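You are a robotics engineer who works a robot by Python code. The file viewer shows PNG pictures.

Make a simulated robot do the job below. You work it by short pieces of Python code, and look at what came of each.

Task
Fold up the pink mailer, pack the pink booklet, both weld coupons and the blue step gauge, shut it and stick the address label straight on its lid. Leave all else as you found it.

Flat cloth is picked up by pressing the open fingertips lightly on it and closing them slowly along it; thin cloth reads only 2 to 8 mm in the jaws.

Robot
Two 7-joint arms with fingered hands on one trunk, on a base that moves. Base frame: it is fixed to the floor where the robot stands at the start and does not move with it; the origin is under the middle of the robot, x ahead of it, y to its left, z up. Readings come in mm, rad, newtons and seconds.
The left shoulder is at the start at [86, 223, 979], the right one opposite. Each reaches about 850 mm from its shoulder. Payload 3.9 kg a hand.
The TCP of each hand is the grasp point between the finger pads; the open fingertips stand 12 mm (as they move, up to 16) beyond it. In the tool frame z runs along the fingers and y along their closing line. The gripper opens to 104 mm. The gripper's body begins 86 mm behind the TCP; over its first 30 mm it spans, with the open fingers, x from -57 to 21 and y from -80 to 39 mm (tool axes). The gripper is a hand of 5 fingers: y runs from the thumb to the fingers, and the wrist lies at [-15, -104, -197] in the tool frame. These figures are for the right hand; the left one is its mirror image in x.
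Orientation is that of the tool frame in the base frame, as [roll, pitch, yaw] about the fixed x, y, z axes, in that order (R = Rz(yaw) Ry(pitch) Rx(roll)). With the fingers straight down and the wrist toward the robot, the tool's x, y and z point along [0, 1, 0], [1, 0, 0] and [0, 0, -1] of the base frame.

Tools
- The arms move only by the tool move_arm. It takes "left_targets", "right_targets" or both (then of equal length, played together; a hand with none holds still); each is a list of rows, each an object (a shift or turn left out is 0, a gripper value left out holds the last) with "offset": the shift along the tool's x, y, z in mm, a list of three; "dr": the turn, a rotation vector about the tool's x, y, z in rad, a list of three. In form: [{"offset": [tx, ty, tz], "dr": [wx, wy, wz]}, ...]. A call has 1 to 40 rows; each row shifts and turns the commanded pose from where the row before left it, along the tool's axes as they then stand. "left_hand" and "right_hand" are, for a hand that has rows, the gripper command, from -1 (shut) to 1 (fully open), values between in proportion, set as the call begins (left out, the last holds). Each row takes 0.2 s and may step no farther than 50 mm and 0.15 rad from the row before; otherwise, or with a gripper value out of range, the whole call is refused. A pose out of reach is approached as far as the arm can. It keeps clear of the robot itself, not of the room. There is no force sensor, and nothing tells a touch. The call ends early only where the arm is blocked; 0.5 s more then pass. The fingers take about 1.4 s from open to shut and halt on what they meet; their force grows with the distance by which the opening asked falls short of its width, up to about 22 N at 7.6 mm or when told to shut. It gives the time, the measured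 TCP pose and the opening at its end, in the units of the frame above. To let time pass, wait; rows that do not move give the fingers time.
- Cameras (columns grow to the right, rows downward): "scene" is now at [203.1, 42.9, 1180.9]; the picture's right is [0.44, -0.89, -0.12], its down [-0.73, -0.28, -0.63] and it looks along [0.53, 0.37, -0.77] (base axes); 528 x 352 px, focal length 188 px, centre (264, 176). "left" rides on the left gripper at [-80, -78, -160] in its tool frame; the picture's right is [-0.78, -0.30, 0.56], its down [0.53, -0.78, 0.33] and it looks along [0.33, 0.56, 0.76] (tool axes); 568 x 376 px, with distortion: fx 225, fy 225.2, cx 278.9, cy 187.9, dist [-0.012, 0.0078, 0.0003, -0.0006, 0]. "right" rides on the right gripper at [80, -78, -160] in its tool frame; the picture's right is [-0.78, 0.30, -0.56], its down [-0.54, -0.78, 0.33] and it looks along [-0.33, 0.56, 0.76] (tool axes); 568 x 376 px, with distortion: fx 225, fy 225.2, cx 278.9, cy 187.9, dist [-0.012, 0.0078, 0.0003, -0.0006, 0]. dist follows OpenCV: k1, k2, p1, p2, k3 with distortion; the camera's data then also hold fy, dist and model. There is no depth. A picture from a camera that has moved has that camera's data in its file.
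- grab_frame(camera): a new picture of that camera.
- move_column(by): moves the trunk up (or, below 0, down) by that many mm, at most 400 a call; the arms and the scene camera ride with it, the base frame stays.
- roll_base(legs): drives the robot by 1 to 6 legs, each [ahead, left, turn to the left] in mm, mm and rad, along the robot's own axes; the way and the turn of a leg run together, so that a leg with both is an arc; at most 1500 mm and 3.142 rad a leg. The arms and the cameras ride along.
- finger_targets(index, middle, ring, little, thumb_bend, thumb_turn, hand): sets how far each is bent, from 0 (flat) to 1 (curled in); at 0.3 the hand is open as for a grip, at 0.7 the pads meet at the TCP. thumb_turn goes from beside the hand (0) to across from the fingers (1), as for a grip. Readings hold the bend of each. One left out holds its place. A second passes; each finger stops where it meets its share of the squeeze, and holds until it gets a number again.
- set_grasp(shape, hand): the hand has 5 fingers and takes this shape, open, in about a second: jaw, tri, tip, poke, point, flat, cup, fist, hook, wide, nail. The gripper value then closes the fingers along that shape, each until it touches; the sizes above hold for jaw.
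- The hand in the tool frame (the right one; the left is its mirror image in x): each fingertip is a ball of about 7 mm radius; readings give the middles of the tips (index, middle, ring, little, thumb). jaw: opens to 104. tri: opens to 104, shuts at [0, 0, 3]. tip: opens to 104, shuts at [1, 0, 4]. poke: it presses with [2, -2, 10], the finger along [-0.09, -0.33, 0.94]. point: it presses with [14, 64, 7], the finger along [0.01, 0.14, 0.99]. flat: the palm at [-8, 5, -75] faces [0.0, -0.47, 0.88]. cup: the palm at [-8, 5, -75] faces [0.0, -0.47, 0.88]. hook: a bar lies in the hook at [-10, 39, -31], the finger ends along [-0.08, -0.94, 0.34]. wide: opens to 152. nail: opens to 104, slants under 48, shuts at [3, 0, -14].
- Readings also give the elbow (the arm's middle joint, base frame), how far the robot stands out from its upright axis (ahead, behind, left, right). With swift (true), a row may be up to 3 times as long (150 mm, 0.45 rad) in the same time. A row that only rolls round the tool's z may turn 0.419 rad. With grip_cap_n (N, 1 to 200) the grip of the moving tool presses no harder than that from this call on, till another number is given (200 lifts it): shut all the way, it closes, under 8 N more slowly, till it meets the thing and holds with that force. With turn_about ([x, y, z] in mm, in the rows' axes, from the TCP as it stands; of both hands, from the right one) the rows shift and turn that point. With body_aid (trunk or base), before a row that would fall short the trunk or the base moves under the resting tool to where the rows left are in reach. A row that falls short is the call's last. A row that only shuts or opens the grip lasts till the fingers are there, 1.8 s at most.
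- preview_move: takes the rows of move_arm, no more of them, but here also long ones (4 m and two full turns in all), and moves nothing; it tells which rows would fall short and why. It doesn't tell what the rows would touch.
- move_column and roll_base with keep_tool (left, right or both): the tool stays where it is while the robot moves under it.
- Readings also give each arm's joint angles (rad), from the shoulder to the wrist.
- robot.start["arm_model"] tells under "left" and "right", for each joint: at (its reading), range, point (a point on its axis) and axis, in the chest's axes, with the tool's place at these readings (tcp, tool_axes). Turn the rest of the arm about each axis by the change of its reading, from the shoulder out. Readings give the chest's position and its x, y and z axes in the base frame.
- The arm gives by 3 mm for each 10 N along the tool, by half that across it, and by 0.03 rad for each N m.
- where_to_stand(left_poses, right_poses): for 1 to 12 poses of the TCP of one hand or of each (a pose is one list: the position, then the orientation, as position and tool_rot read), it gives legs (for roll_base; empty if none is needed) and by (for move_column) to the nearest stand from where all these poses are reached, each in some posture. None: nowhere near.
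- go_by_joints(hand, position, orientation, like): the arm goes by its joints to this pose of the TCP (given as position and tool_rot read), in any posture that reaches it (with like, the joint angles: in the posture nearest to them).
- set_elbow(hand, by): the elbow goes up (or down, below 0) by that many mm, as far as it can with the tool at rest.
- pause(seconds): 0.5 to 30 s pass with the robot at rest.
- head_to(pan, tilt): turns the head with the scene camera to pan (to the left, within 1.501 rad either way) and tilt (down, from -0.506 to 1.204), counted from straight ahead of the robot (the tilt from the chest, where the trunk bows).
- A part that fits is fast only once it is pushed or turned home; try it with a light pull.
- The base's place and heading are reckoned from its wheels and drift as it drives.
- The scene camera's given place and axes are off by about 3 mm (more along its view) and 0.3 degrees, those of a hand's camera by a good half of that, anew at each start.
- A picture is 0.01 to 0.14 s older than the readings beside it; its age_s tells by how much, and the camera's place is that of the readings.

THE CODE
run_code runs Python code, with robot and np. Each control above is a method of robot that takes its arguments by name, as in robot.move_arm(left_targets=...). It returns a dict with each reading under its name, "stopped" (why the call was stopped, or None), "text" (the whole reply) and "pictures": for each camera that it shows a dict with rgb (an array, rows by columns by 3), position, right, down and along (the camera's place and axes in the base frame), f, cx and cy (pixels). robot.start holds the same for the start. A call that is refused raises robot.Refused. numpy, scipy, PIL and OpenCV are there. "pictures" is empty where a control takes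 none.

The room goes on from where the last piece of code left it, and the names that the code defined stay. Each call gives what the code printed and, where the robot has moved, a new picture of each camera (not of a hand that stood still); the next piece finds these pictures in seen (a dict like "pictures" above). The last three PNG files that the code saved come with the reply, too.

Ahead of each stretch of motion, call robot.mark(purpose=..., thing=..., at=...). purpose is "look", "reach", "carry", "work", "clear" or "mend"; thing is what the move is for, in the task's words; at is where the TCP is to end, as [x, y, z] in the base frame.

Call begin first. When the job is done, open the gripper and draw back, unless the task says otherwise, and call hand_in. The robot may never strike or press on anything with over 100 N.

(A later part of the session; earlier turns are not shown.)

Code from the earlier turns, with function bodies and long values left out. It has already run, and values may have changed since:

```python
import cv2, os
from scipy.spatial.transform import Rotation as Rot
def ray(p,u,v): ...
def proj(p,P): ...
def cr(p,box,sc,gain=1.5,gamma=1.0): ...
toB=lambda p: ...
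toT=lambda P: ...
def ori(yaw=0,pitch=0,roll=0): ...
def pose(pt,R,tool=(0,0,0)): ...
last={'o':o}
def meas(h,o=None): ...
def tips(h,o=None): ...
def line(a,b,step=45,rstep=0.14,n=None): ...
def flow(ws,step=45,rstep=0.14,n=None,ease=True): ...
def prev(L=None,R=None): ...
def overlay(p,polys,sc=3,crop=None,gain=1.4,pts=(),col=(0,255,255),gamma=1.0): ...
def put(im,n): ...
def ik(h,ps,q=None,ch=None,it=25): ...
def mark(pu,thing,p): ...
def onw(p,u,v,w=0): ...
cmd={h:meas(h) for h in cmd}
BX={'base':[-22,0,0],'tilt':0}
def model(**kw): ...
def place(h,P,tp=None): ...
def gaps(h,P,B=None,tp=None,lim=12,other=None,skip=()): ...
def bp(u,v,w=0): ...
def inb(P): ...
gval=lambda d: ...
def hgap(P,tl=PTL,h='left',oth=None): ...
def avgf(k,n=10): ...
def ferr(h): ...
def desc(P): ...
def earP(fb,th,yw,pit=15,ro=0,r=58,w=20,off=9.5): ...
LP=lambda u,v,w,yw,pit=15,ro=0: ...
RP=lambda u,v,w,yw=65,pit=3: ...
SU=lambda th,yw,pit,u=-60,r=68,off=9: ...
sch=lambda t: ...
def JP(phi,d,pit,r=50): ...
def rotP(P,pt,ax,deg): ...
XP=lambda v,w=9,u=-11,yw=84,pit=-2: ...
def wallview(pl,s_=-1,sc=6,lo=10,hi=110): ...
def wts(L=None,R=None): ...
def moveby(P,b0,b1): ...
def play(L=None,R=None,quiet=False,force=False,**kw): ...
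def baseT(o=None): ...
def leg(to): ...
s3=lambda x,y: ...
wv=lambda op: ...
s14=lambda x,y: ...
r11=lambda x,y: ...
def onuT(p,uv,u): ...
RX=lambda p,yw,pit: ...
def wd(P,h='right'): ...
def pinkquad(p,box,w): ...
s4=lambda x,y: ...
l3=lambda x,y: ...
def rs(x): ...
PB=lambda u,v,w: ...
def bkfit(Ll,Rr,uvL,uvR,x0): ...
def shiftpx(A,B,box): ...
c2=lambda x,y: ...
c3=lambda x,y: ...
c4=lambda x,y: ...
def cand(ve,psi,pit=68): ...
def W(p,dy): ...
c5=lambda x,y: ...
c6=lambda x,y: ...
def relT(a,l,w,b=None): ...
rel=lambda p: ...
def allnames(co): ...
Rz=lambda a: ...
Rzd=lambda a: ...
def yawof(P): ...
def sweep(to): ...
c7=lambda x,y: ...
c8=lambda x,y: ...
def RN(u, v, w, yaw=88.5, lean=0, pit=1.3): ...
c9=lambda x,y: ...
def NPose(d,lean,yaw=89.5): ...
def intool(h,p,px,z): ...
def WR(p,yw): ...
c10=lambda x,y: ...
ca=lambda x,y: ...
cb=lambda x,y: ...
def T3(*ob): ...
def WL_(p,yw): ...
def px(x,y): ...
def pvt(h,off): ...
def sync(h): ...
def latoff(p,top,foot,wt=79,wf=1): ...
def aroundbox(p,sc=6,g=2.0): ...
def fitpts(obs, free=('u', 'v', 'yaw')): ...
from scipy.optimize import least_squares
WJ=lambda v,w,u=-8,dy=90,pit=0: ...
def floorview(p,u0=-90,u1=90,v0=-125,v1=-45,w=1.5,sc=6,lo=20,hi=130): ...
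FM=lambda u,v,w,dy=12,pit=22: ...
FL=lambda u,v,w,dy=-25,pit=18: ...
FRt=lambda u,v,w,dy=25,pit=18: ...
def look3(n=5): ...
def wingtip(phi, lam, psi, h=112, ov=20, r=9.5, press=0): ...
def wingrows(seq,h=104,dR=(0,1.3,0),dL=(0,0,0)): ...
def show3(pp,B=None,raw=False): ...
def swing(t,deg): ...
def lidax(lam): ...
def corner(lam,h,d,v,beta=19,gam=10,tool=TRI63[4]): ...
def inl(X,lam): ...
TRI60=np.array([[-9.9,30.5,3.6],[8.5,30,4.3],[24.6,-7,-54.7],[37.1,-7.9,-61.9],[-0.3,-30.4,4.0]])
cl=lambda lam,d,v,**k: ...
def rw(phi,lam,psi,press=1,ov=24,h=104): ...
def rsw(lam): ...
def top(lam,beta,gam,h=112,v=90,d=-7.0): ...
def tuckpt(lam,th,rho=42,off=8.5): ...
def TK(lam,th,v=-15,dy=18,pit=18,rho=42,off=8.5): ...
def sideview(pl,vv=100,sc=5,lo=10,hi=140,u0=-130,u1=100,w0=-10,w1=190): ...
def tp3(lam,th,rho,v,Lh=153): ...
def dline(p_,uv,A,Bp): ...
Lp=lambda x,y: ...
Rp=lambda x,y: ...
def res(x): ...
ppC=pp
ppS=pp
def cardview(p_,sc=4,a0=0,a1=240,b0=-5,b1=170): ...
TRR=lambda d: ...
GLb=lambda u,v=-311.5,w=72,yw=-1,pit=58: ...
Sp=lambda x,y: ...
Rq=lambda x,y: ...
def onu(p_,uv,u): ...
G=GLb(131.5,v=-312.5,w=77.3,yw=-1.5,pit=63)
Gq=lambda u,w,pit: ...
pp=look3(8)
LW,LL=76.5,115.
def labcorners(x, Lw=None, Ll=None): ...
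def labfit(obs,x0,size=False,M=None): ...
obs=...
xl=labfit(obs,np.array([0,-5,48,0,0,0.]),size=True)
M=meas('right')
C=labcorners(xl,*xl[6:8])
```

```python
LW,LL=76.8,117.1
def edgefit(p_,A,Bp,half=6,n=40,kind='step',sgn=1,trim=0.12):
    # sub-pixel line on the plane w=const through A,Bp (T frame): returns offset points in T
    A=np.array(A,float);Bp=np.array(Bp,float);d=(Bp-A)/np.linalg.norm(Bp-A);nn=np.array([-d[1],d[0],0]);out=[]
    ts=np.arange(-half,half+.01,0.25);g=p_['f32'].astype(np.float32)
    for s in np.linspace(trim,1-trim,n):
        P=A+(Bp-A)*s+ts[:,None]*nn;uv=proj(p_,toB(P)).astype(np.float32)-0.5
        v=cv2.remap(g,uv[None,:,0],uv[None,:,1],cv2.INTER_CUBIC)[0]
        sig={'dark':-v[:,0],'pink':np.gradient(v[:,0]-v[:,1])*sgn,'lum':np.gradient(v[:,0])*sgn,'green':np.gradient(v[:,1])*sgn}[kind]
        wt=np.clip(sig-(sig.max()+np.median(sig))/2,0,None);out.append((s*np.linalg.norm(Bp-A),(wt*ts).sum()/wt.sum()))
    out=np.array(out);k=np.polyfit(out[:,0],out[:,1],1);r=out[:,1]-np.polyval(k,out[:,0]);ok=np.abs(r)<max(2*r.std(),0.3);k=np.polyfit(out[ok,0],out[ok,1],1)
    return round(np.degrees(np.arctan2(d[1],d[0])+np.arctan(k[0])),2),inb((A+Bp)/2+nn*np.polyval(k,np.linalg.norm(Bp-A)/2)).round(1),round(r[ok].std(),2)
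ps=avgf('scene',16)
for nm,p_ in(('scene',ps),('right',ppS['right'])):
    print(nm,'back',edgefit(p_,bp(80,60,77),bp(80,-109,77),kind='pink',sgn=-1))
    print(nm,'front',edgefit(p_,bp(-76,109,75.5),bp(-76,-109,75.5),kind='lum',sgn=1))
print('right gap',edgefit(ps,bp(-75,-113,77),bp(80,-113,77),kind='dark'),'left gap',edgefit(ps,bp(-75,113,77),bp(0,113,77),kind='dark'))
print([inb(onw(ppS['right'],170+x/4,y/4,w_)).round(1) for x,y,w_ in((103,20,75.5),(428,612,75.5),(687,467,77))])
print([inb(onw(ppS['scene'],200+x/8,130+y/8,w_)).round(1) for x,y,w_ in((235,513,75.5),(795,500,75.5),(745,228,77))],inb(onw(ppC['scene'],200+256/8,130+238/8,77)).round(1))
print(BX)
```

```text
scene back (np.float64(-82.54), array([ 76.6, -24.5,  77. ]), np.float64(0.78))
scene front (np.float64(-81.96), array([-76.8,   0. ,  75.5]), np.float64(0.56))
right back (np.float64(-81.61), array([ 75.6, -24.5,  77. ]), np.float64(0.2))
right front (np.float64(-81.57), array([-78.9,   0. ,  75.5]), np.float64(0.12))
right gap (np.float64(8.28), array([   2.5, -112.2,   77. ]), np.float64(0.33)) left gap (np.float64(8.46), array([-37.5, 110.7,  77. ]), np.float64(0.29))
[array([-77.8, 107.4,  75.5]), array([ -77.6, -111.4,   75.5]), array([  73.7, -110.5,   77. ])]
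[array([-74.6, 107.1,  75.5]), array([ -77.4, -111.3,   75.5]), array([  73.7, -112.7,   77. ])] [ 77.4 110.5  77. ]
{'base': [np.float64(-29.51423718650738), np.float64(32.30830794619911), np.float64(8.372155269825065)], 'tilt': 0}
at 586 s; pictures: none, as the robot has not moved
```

```python
BX['base'][2]=8.3;by=8.3;B=model()
def labpose(al,du=0,dv=0,dw=0,dyaw=0,x=None):
    x=xl if x is None else x
    Rlab=ori(by+dyaw,90-al);Rl=Rot.from_rotvec(x[3:6]).as_matrix();Rt=Rlab@Rl.T
    far=x[:3]+Rl@np.array([0,0,LL/2]);return pose(bp(57.5+du,-20+dv,77.3+dw),Rt,far)
TRs=np.array(last['o']['right_fingertips'])
def labT(P,x=None): return {k:inb(P[0]+P[1]@v) for k,v in labcorners(xl if x is None else x).items()}
H=labpose(17,dw=12)
ws=[cmd['right'],pose((85,-300,160),ori(0,72)),pose((0,-195,175),labpose(17)[1]),labpose(17,-4,-50,45),H]
pR=flow(ws,step=42);print(len(pR))
for P,(q,e,pts) in zip(pR,ik('right',pR)):
    c=labT(P);print(inb(P[0]).round(0),'low corner',min(c.values(),key=lambda t:t[2]).round(0),gaps('right',P,B,TRs,25),hgap(P,TRs,'right')[:3],wd(P),pts[3].round(0))
print(gaps('right',labpose(17),B,TRs,25))
TRc=TRI60.copy();TRc[[0,1],1]=10;TRc[4,1]=-10
LP_=lambda u,v,w,dy=-60,pit=0:pose(bp(u,v,w),ori(by+dy,pit))
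wsL=[cmd['left'],LP_(5,95,125,-72,18),LP_(45,20,128),LP_(49,-18,118)]
pL=flow(wsL,n=len(pR))
for a,b in zip(pR,pL): print(inb(b[0]).round(0),gaps('left',b,B,TRI60,20),wd(b,'left'),hgap(a,TRs,'right',place('left',b,TRc))[:3])
o=prev(pL+[LP_(49,-18,90)],pR+[labpose(17)])
```

```text
12
[  82. -356.  145.] low corner [ 181. -336.   99.] [] (310, 'cam', 'i3') 437 [-296. -509.  268.]
[  59. -340.  162.] low corner [ 159. -317.  119.] [] (304, 'cam', 'i3') 410 [-313. -519.  264.]
[  38. -314.  168.] low corner [ 138. -286.  128.] [] (290, 'cam', 'i3') 385 [-321. -521.  254.]
[  19. -279.  173.] low corner [ 118. -247.  135.] [] (271, 'cam', 'i3') 363 [-322. -516.  238.]
[   2. -243.  175.] low corner [ 101. -206.  140.] [] (252, 'cam', 'i3') 347 [-321. -505.  217.]
[ -12. -209.  175.] low corner [  87. -170.  141.] [] (234, 'cam', 'i3') 337 [-319. -489.  191.]
[ -25. -173.  172.] low corner [  74. -134.  138.] [] (216, 'cam', 'i3') 331 [-317. -465.  161.]
[ -36. -136.  168.] low corner [ 62. -97. 134.] [] (200, 'cam', 'i3') 332 [-320. -436.  129.]
[ -43. -100.  163.] low corner [ 55. -61. 129.] [] (170, 'i3', 'm2') 341 [-326. -402.  100.]
[-45. -67. 155.] low corner [ 54. -28. 121.] [] (136, 'i3', 'm2') 358 [-334. -368.   78.]
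[-43. -36. 136.] low corner [ 56.   3. 102.] [] (103, 'i3', 'm2') 385 [-344. -336.   61.]
[-41. -21. 123.] low corner [58. 18. 89.] [] (87, 'i3', 'm2') 402 [-353. -319.   52.]
['f-t2 16', 'lid-t2 17', 'tuck-t2 17']
[-26. 117.  94.] ['efL-t2 14', 'oL-t2 13', 'sL-t2 13'] 500 (324, 'cam', 'm2')
[-21. 115. 104.] ['efL-t2 17', 'oL-t2 14', 'sL-t2 14'] 485 (317, 'cam', 'm2')
[-14. 111. 112.] ['oL-t2 18', 'sL-t2 18'] 472 (300, 'cam', 'i2')
[ -8. 106. 119.] [] 460 (278, 'cam', 'i2')
[ -0. 100. 123.] [] 450 (259, 'cam', 'i2')
[  8.  92. 125.] [] 446 (244, 'cam', 'i2')
[ 17.  80. 126.] [] 452 (212, 'i3', 'i1')
[ 28.  63. 127.] [] 462 (162, 'i3', 'i1')
[ 38.  43. 128.] [] 475 (120, 'i3', 'i1')
[ 45.  21. 128.] [] 489 (89, 'i3', 'i2')
[ 48.  -4. 123.] [] 499 (68, 'i3', 't2')
[ 49. -18. 118.] [] 505 (60, 'i3', 't2')
every row is in reach
left fingertips at the last pose, as now bent (base frame): [[533.0, 149.0, 970.0], [542.0, 163.0, 970.0], [518.0, 196.0, 1030.0], [523.0, 206.0, 1036.0], [486.0, 186.0, 971.0]]
right fingertips at the last pose, as now bent (base frame): [[433.0, 133.0, 995.0], [442.0, 118.0, 995.0], [390.0, 72.0, 1003.0], [390.0, 58.0, 1002.0], [434.0, 125.0, 985.0]]
at 586 s; pictures: scene
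```

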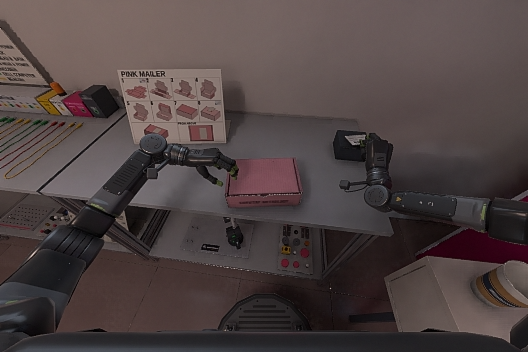

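```python
mark('carry','address label',labpose(17))
play(R=pR)
print(last['o']['right_fingertips'],ferr('right'))
pp=look3(10)
M=meas('right');LB={'lab':np.array([M[0]+M[1]@labcorners(xl)[k] for k in('NL','FL','FR','NR')])}
print(inb(LB['lab']).round(1))
put(overlay(pp['left'],LB,5,(220,90,420,270),1.8),'l.png');put(overlay(pp['right'],LB,5,(130,130,340,330),1.7),'r.png');put(overlay(pp['scene'],LB,10,(215,140,320,220),1.5),'s.png')
```

```text
left tcp [-73.9 144.3  88.1] err [ 1.4 -0.5 -0.2] rot err 0.003 w 44.6 elbow [-361.7  404.6  154.3] q [0.724, 0.641, -0.62, 1.395, 2.046, -1.328, -1.141]
right tcp [-66.3   7.2 123.1] err [ 0.6  1.2 -0.2] rot err 0.003 w 0.0 elbow [-253.4 -323.6  122. ] q [0.78, 0.377, -1.674, 1.892, -1.189, -1.698, 1.819]
t 589.4 stopped None ["right joints allow a turn about the tool's z of: [1.92, -3.316]"]
[[8.3, -0.4, 3.3], [-8.1, 3.1, 3.2], [-24.2, -4.4, -65.0], [-37.0, -5.0, -71.1], [-0.2, -8.9, 2.3]] ('shift', array([ 0.7,  1.2, -0.2]), 'M', array([-0.1, -0.1,  0. ]))
[[-53.8  19.5 123.3]
 [ 58.3  19.6  89.2]
 [ 58.3 -57.2  89.4]
 [-53.7 -57.3 123.5]]
at 589 s; pictures: scene, right, l.png, r.png, s.png
```

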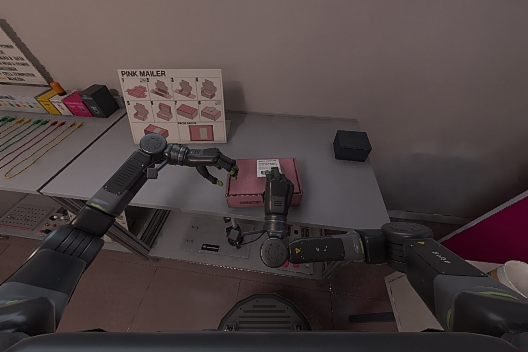

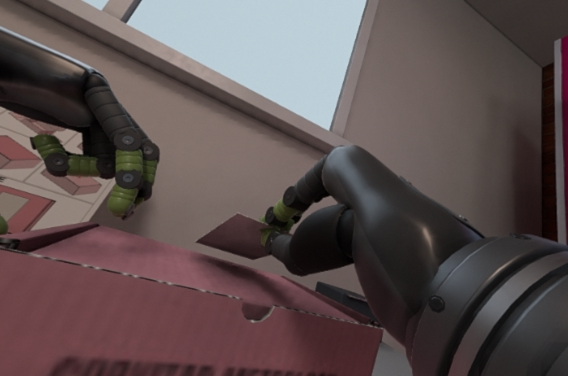

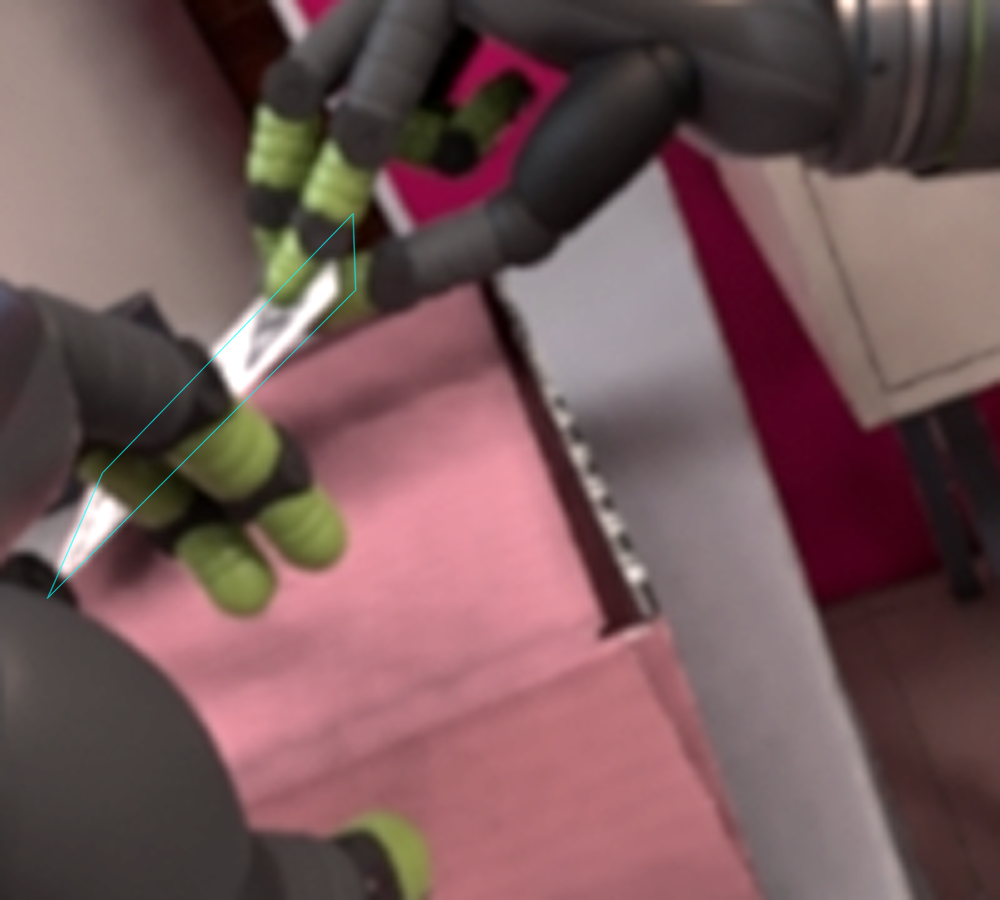

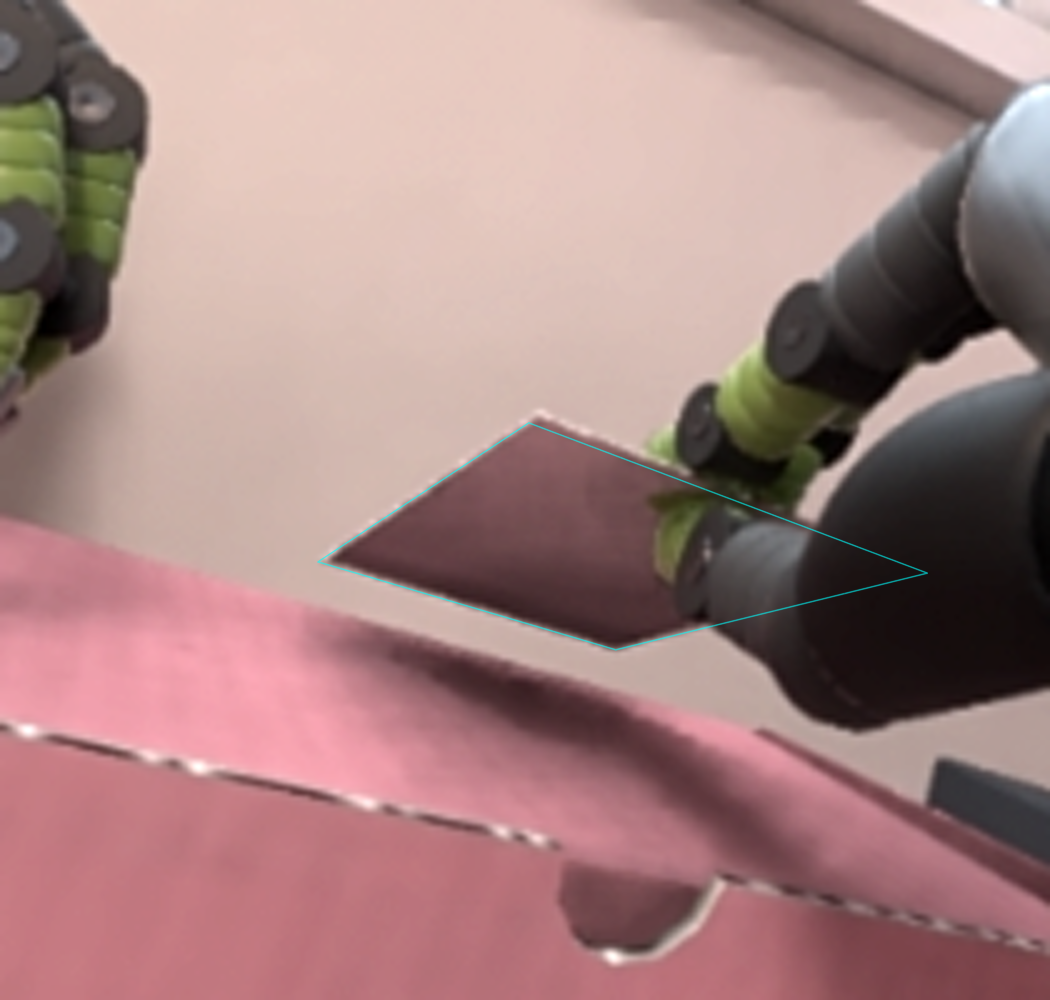

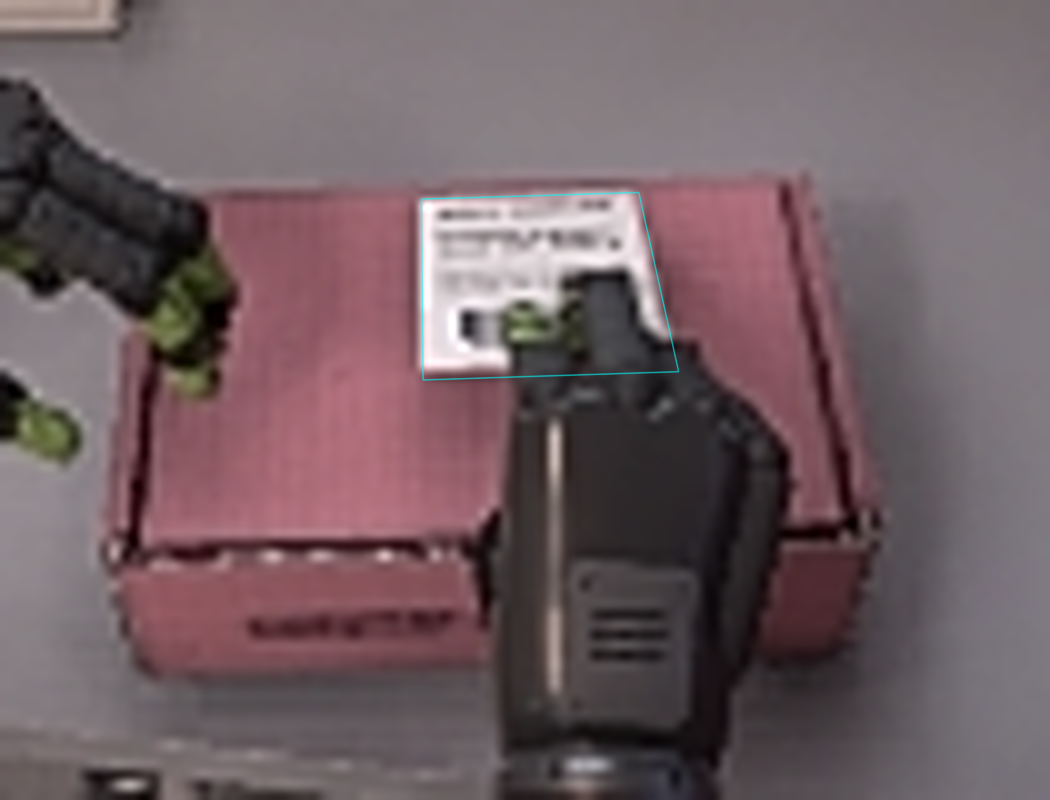

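```python
Lq=lambda x,y:(220+x/5,90+y/5);Rq=lambda x,y:(130+x/5,130+y/5);Sq=lambda x,y:(215+x/10,140+y/10)
obs=[(pp['right'],'NL',Rq(540,414)),(pp['right'],'FL',Rq(326,560)),(pp['right'],'FR',Rq(617,647)),
 (pp['scene'],'FL',Sq(419,200)),(pp['scene'],'FR',Sq(637,194)),(pp['scene'],'NL',Sq(420,372)),
 (pp['left'],'NLFL',Lq(243,392)),(pp['left'],'NLFL',Lq(68,578)),(pp['left'],'NLFL',Lq(335,292)),(pp['left'],'NRFR',Lq(215,352)),(pp['left'],'FLFR',Lq(85,505))]
x2=labfit(obs,xl[:6],size=True);print(np.degrees(x2[3:6]).round(1))
LW,LL=x2[6:8];xl=x2
print({k:v.round(1).tolist() for k,v in labT(meas('right')).items()})
def onv(p_,uv,v):
    o_,d_=ray(p_,*uv);a=inb(toT(o_));e=inb(toT(o_+100*d_))-a;return a+e*(v-a[1])/e[1]
TH=[onv(pp['left'],Lq(*q),-20) for q in((345,325),(400,310),(470,285),(530,266),(600,210))];print(np.round(TH,1))
M=meas('right');THt=[M[1].T@(bp(*q)-M[0]) for q in TH]
for al in(17,13,11,9): P=labpose(al);print(al,[inb(P[0]+P[1]@t).round(0)[[0,2]].tolist() for t in THt],gaps('right',P,B,TRs,25))
print('lid plane',inb(T3((pp['right'],*Rq(757,731)),(pp['scene'],*Sq(783,180)))))
```

```text
[ -1.   -3.2  45.1   0.   -0.   -0.2  75.5 115.2] [-0.1 -0.1 -0.3  0.1 -0.1  0.   0.5 -0.   0.1 -0.1  0.8  0.   0.1  0.6 -0.5  0.2  0.6 -0.6 -0.2 -0.1]
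[  2.   -0.7 -10. ]
{'NL': [-52.5, 18.1, 125.3], 'NR': [-52.1, -57.4, 125.4], 'FL': [57.1, 18.6, 90.0], 'FR': [57.5, -56.9, 90.1]}
[[ -41.3  -20.   105.7]
 [ -56.2  -20.   102.2]
 [ -75.5  -20.    99.3]
 [ -91.5  -20.    96.3]
 [-113.2  -20.   100.9]]
17 [[-41.0, 92.0], [-56.0, 88.0], [-75.0, 85.0], [-91.0, 81.0], [-113.0, 86.0]] ['f-t2 13', 'lid-t2 14', 'tuck-t2 14']
13 [[-42.0, 85.0], [-57.0, 80.0], [-76.0, 75.0], [-91.0, 71.0], [-113.0, 74.0]] ['f-t2 3', 'lid-t2 6', 'tuck-t2 6']
11 [[-42.0, 81.0], [-57.0, 76.0], [-76.0, 71.0], [-91.0, 66.0], [-113.0, 68.0]] ['f-t2 -2', 'lid-t2 1', 'tuck-t2 2']
9 [[-42.0, 78.0], [-57.0, 72.0], [-75.0, 66.0], [-90.0, 61.0], [-113.0, 62.0]] ['f-t2 -6', 'lid-t2 -3', 'tuck-t2 -3']
lid plane [  72.7 -112.4   78.8]
at 589 s; pictures: none, as the robot has not moved
```

```python
PD=labpose(18,du=-1.3,dv=-1.0,dw=-1.0)
wsL=[cmd['left'],LP_(5,95,125,-72,18),LP_(44,15,124),LP_(49.5,-18,108),LP_(49.5,-20,97)]
pL=flow(wsL,step=35);print(len(pL),[gaps('left',b,B,TRI60,12) for b in pL[:5]])
mark('reach','far end of the address label',LP_(49.5,-20,90))
play(L=pL[:4],quiet=True)
pR=[cmd['right']]*2+line(cmd['right'],PD,n=4)
play(L=pL[4:],R=pR,left_hand=gval(21))
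print(inb(tips('left'))[[0,1,4]].round(1),ferr('left'),ferr('right'));print({k:v.round(1).tolist() for k,v in labT(meas('right')).items()})
pp=look3(10)
def showlab(pp,LB):
    put(overlay(pp['left'],LB,4,(200,130,440,340),1.4),'l.png');put(overlay(pp['right'],LB,5,(130,130,340,330),1.7),'r.png');put(overlay(pp['scene'],LB,10,(215,140,320,220),1.5),'s.png')
M=meas('right');LB={'lab':np.array([M[0]+M[1]@labcorners(xl)[k] for k in('NL','FL','FR','NR')])};showlab(pp,LB)
```

```text
10 [[], [], [], [], []]
left tcp [20.1 20.2 97.4] err [-2.3  0.6  0.4] rot err 0.004 w 6.3 elbow [-245.5  314.8  224.4] q [1.147, 0.312, -1.052, 1.414, 1.147, -1.201, -0.091]
right tcp [-66.    5.7 108.8] err [ 1.1  0.1 -0.8] rot err 0.007 w 0.0 elbow [-258.9 -320.   120.2] q [0.759, 0.372, -1.682, 1.855, -1.21, -1.696, 1.852]
t 592.9 stopped None ["left joints allow a turn about the tool's z of: [1.222, -2.618]", "right joints allow a turn about the tool's z of: [1.92, -3.316]"]
[[ 45.2 -32.5  93.8]
 [ 60.  -23.6  94.1]
 [ 42.7  -9.5  94.6]] ('shift', array([-2.2,  0.9,  0.4]), 'M', array([-0.1,  0.1,  0. ])) ('shift', array([ 1.1, -0.1, -0.8]), 'M', array([-0.1, -0.1,  0.2]))
{'NL': [-52.4, 16.6, 110.9], 'NR': [-52.1, -58.9, 111.1], 'FL': [57.3, 17.0, 75.8], 'FR': [57.6, -58.4, 76.0]}
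at 593 s; pictures: scene, right, left, l.png, r.png, s.png
```

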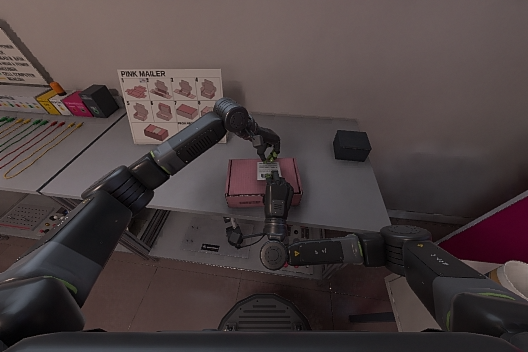

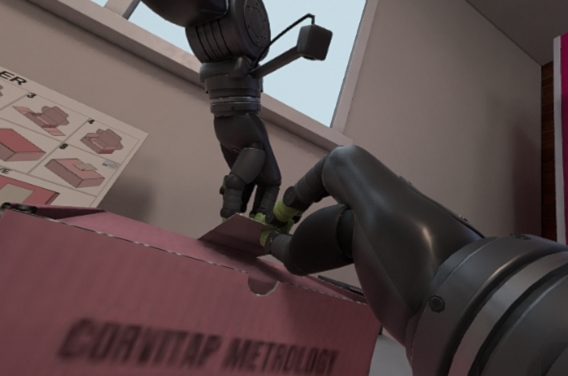

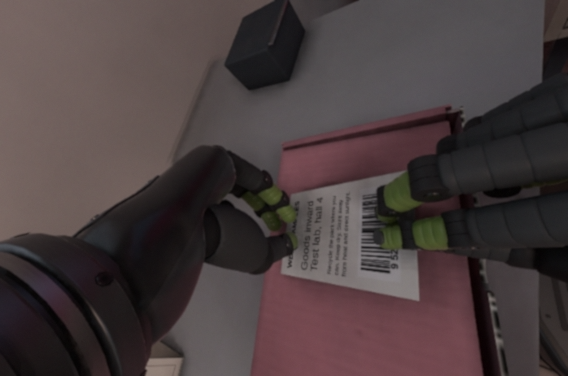

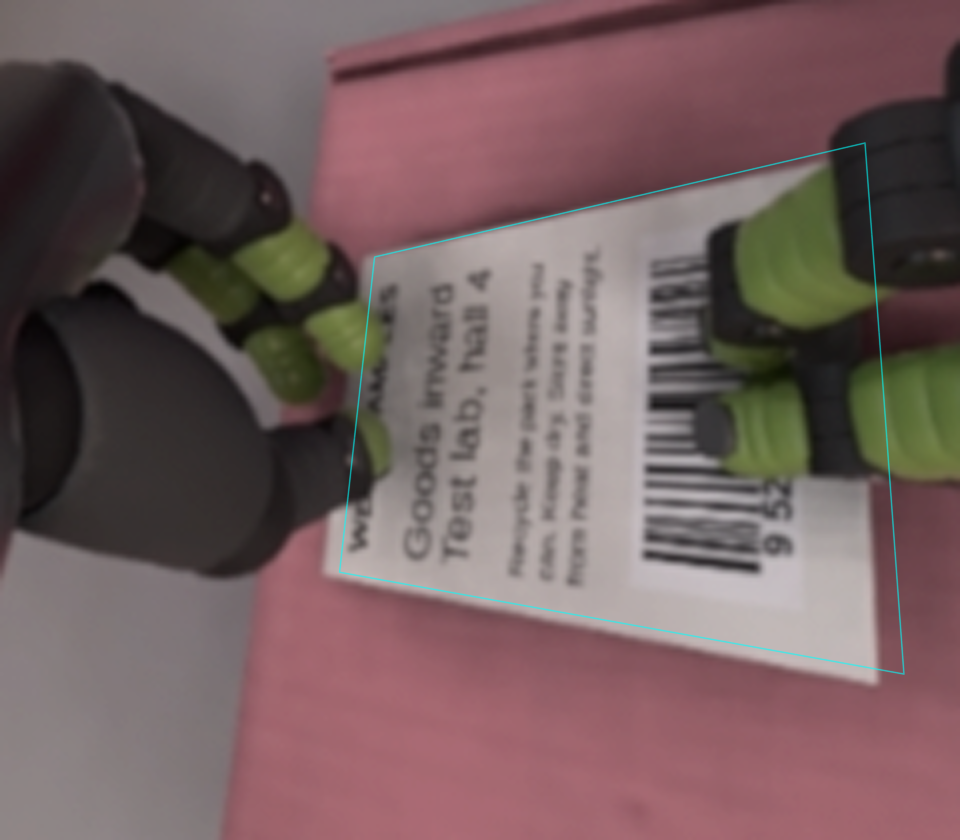

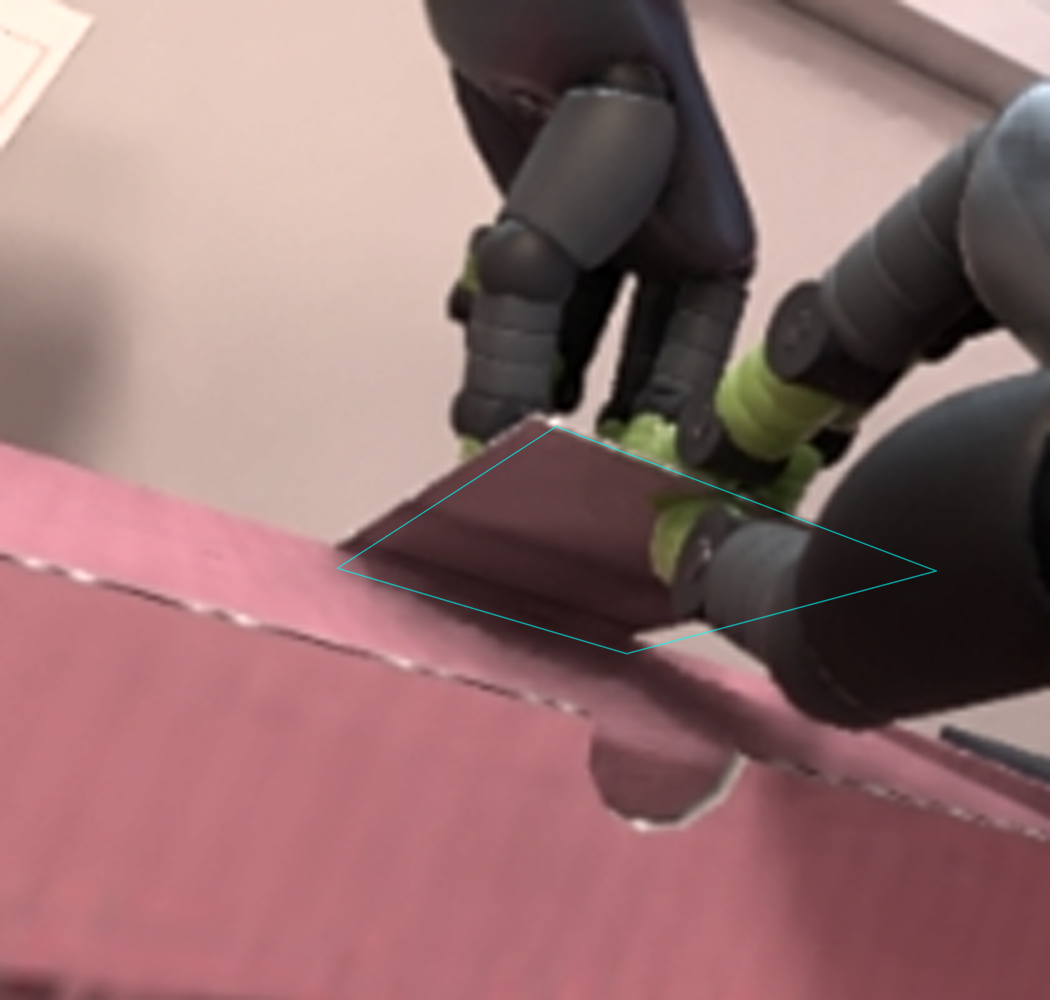

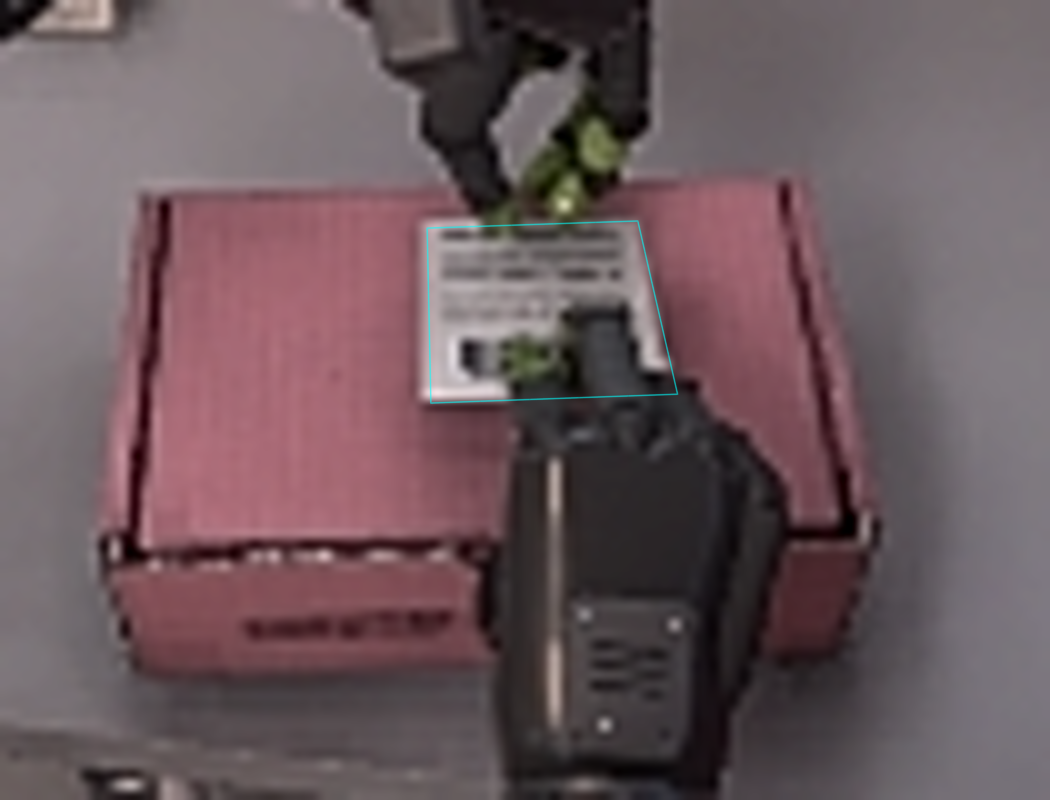

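```python
pl=pp['left'];Lq=lambda x,y:(200+x/4,130+y/4)
for w_ in(78,80): print('far',[inb(onw(pl,*Lq(*q),w_)).round(1) for q in((322,574),(366,256))])
for w_ in(109,111,113): print('NL',inb(onw(pl,*Lq(879,684),w_)).round(1))
print('lid back',edgefit(pl,bp(77,80,77.5),bp(77,20,77.5),kind='pink',sgn=-1,half=8),edgefit(pl,bp(77,-60,77.5),bp(77,-110,77.5),kind='pink',sgn=-1,half=8))
print([inb(onw(pl,*Lq(*q),77.5)).round(1) for q in((330,82),(222,838))])
print('right gap',edgefit(pl,bp(-70,-112,77),bp(75,-112,77),kind='dark'),'front',edgefit(pl,bp(-76,70,75.5),bp(-76,15,75.5),kind='lum',sgn=1))
obs=[(pl,'FL',Lq(322,574)),(pl,'FR',Lq(366,256)),(pl,'NL',Lq(879,684)),(pl,'NRFR',Lq(825,162)),(pp['right'],'NL',Rq(538,415)),(pp['right'],'FL',Rq(335,548)),(pp['right'],'FR',Rq(630,637)),(pp['scene'],'FL',Sq(421,223)),(pp['scene'],'FR',Sq(637,217)),(pp['scene'],'NL',Sq(422,400))]
x3=labfit(obs,xl[:6],size=True);LW,LL=x3[6:8];c=labT(meas('right'),x3);print({k:v.round(1).tolist() for k,v in c.items()})
print('far edge yaw',np.degrees(np.arctan2(-(c['FL'][0]-c['FR'][0]),c['FL'][1]-c['FR'][1])).round(2),'side yaw',np.degrees(np.arctan2(c['FL'][1]-c['NL'][1],c['FL'][0]-c['NL'][0])).round(2))
```

```text
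far [array([60.5, 17.9, 78. ]), array([ 58.9, -58.2,  78. ])]
far [array([59.2, 17.8, 80. ]), array([ 57.6, -57.4,  80. ])]
NL [-49.4  18.4 109. ]
NL [-49.6  18.3 111. ]
NL [-49.7  18.2 113. ]
lid back (np.float64(-81.51), array([78.8, 50. , 77.5]), np.float64(0.09)) (np.float64(-81.47), array([ 79. , -85. ,  77.5]), np.float64(0.24))
[array([  78.3, -111.6,   77.5]), array([78.5, 75.1, 77.5])]
code361:10: RuntimeWarning: invalid value encountered in scalar divide
  wt=np.clip(sig-(sig.max()+np.median(sig))/2,0,None);out.append((s*np.linalg.norm(Bp-A),(wt*ts).sum()/wt.sum()))
Traceback (most recent call last):
  File "code366", line 6, in <module>
    print('right gap',edgefit(pl,bp(-70,-112,77),bp(75,-112,77),kind='dark'),'front',edgefit(pl,bp(-76,70,75.5),bp(-76,15,75.5),kind='lum',sgn=1))
                                                                                     ~~~~~~~^^^^^^^^^^^^^^^^^^^^^^^^^^^^^^^^^^^^^^^^^^^^^^^^^^^^^
  File "code361", line 11, in edgefit
    out=np.array(out);k=np.polyfit(out[:,0],out[:,1],1);r=out[:,1]-np.polyval(k,out[:,0]);ok=np.abs(r)<max(2*r.std(),0.3);k=np.polyfit(out[ok,0],out[ok,1],1)
                                                                                                                            ~~~~~~~~~~^^^^^^^^^^^^^^^^^^^^^^^
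TypeError: expected non-empty vector for x
at 593 s; pictures: none, as the robot has not moved
```

```python
mark('work','far end of the address label',LP_(52,-20,90))
play(L=[LP_(51.5,-20,93),LP_(52,-20,90)],quiet=True)
print(inb(tips('left'))[[0,1,4]].round(1),ferr('left'),ferr('right'))
P0=cmd['right'];bk=lambda d,dw=0:(P0[0]-P0[1][:,2]*d+[0,0,dw],P0[1])
mark('clear','address label',bk(60,12))
play(R=[P0,P0],right_hand=gval(25),quiet=True)
print(last['o']['right_fingertips'],last['o']['right_width'])
pq=look3(3)
put(cr(pq['left'],(200,130,440,340),4,1.4),'l.png');put(cr(pq['right'],(130,130,340,330),5,1.7),'r.png')
```

```text
[[ 48.5 -33.9  90.5]
 [ 63.4 -25.   90.8]
 [ 46.  -10.9  91.3]] ('shift', array([-1.3, -0.5,  4.1]), 'M', array([-0.1,  0. ,  0. ])) ('shift', array([ 0.9,  0. , -1. ]), 'M', array([-0.1, -0.1,  0.1]))
[[7.5, 5.9, 3.3], [-8.3, 8.4, 3.1], [-24.2, -4.4, -65.0], [-37.0, -5.0, -71.1], [0.7, -15.6, 2.1]] 10.2
at 595 s; pictures: scene, right, left, l.png, r.png
```

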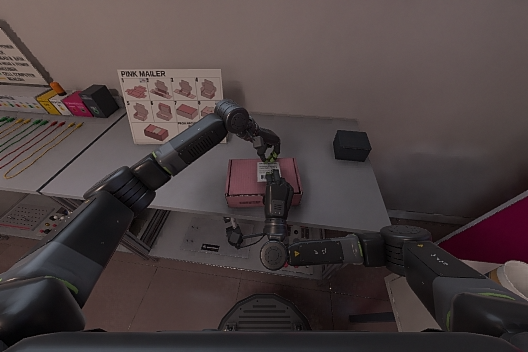

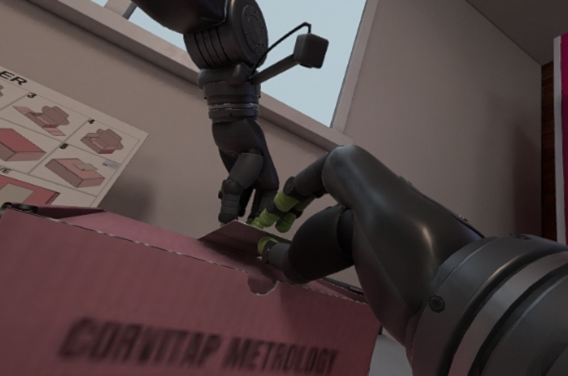

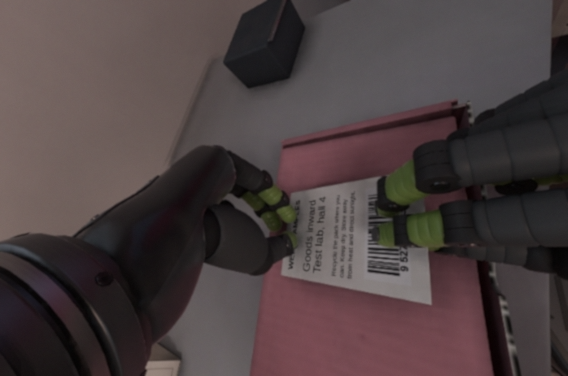

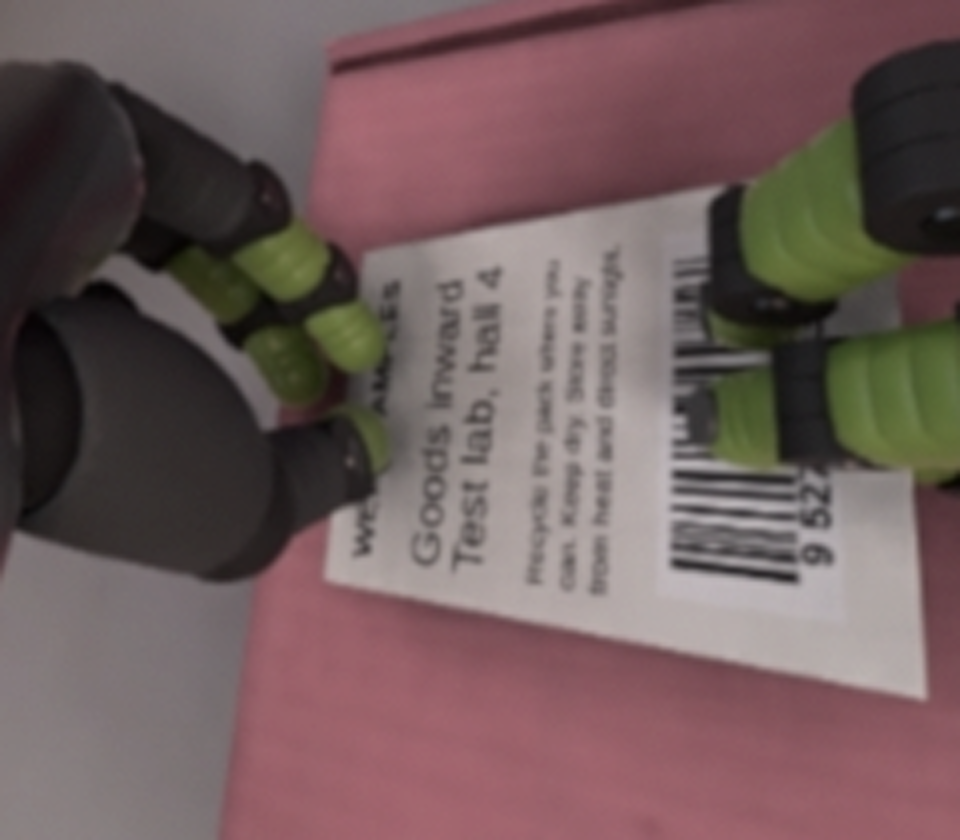

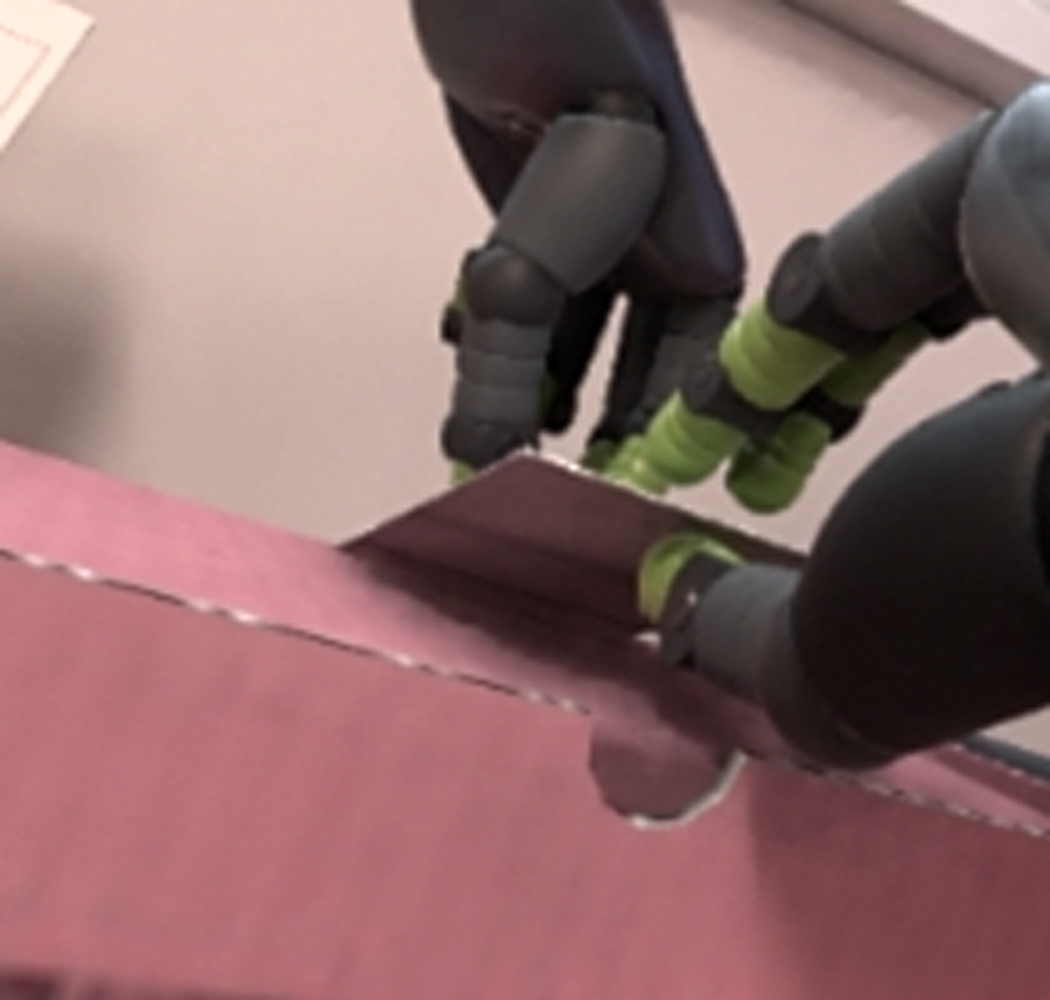

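```python
RH=pose(bp(-70,-190,190),ori(by+10,52))
pR=[bk(7,2),bk(16,3.5),bk(27,5),bk(39,9)]
pR+=flow([pR[-1],(bk(50,35)[0]+[4,-30,0],ori(by+2,68)@Rot.from_rotvec([0,0,0.1]).as_matrix()),RH],step=45)
TRo=np.array(last['o']['right_fingertips'])
print([(gaps('right',P,B,TRo,8),wd(P)) for P in pR],[pts[3].round(0).tolist() for q,e,pts in ik('right',pR)][-3:])
mark('clear','address label',RH)
play(R=pR)
print(inb(tips('left'))[[0,1,4]].round(1),ferr('left'))
pp=look3(10)
put(cr(pp['left'],(200,110,480,340),4,1.4),'l.png');put(cr(pp['scene'],(215,140,320,220),10,1.5),'s.png')
```

```text
[([], 406), ([], 398), ([], 389), ([], 378), ([], 344), ([], 297), ([], 261), ([], 237), ([], 231), ([], 236)] [[-373.0, -466.0, 128.0], [-378.0, -512.0, 182.0], [-385.0, -531.0, 213.0]]
Traceback (most recent call last):
  File "code368", line 7, in <module>
    play(R=pR)
    ~~~~^^^^^^
  File "code185", line 9, in play
    if 'short' in o['text']: raise RuntimeError('not played: '+o['text'][:400])
                             ^^^^^^^^^^^^^^^^^^^^^^^^^^^^^^^^^^^^^^^^^^^^^^^^^^
RuntimeError: not played: right hand would fall short: row 9 (row 9: joint 4 at its end (1 is at the shoulder); short by 30.0 mm and 0.07 rad; another posture of the arm reaches the last pose; with body_aid the robot looks for a place from which the rows are in reach)
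right fingertips at the last pose, as now bent (base frame): [[492.0, -26.0, 1075.0], [503.0, -38.0, 1078.0], [466.0, -91.0, 1109.0], [470.0, -103.0, 1113.0]
at 595 s; pictures: scene
```

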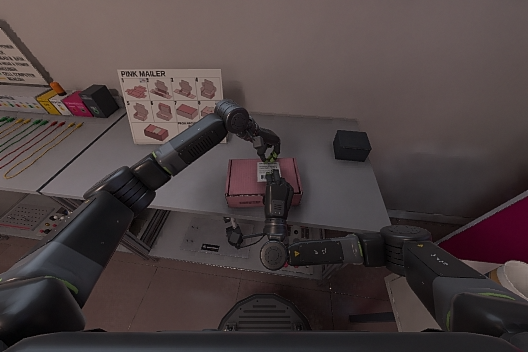

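```python
RH=pose(bp(-5,-205,185),ori(by+10,55))
pR=[bk(7,2),bk(16,3.5),bk(27,5),bk(39,9)]
pR+=flow([pR[-1],(bk(40,35)[0]+[10,-45,0],ori(by+2,68)@Rot.from_rotvec([0,0,0.1]).as_matrix()),RH],step=45)
print([(gaps('right',P,B,TRo,8),wd(P),hgap(P,TRo,'right')[0]) for P in pR],[pts[3].round(0).tolist() for q,e,pts in ik('right',pR)][-4:])
mark('clear','address label',RH)
play(R=pR)
print(inb(tips('left'))[[0,1,4]].round(1),ferr('left'))
pp=look3(10)
put(cr(pp['left'],(200,110,480,340),4,1.4),'l.png');put(cr(pp['scene'],(215,140,320,220),10,1.5),'s.png')
```

```text
[([], 406, 60), ([], 398, 66), ([], 389, 73), ([], 378, 76), ([], 351, 75), ([], 314, 78), ([], 290, 93), ([], 276, 113), ([], 276, 120), ([], 289, 134), ([], 301, 142)] [[-365.0, -453.0, 120.0], [-363.0, -485.0, 154.0], [-362.0, -509.0, 188.0], [-363.0, -517.0, 202.0]]
left tcp [23.7 19.4 92.5] err [-1.1 -0.7  2.5] rot err 0.003 w 5.7 elbow [-248.3  313.   223.3] q [1.138, 0.305, -1.056, 1.391, 1.143, -1.185, -0.11]
right tcp [  -6.1 -171.   185.7] err [-1.2  0.3  0.7] rot err 0.005 w 8.6 elbow [-327.6 -526.8  276.7] q [1.016, 1.189, -1.466, 2.29, -0.607, -0.941, 1.81]
t 598.7 stopped None ["right joints allow a turn about the tool's z of: [2.094, -5.236]"]
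[[ 48.7 -33.8  88.9]
 [ 63.5 -24.9  89.2]
 [ 45.6 -10.2  88.5]] ('shift', array([-1.2, -0.5,  2.5]), 'M', array([-0.1,  0. ,  0. ]))
at 599 s; pictures: scene, right, l.png, s.png
```

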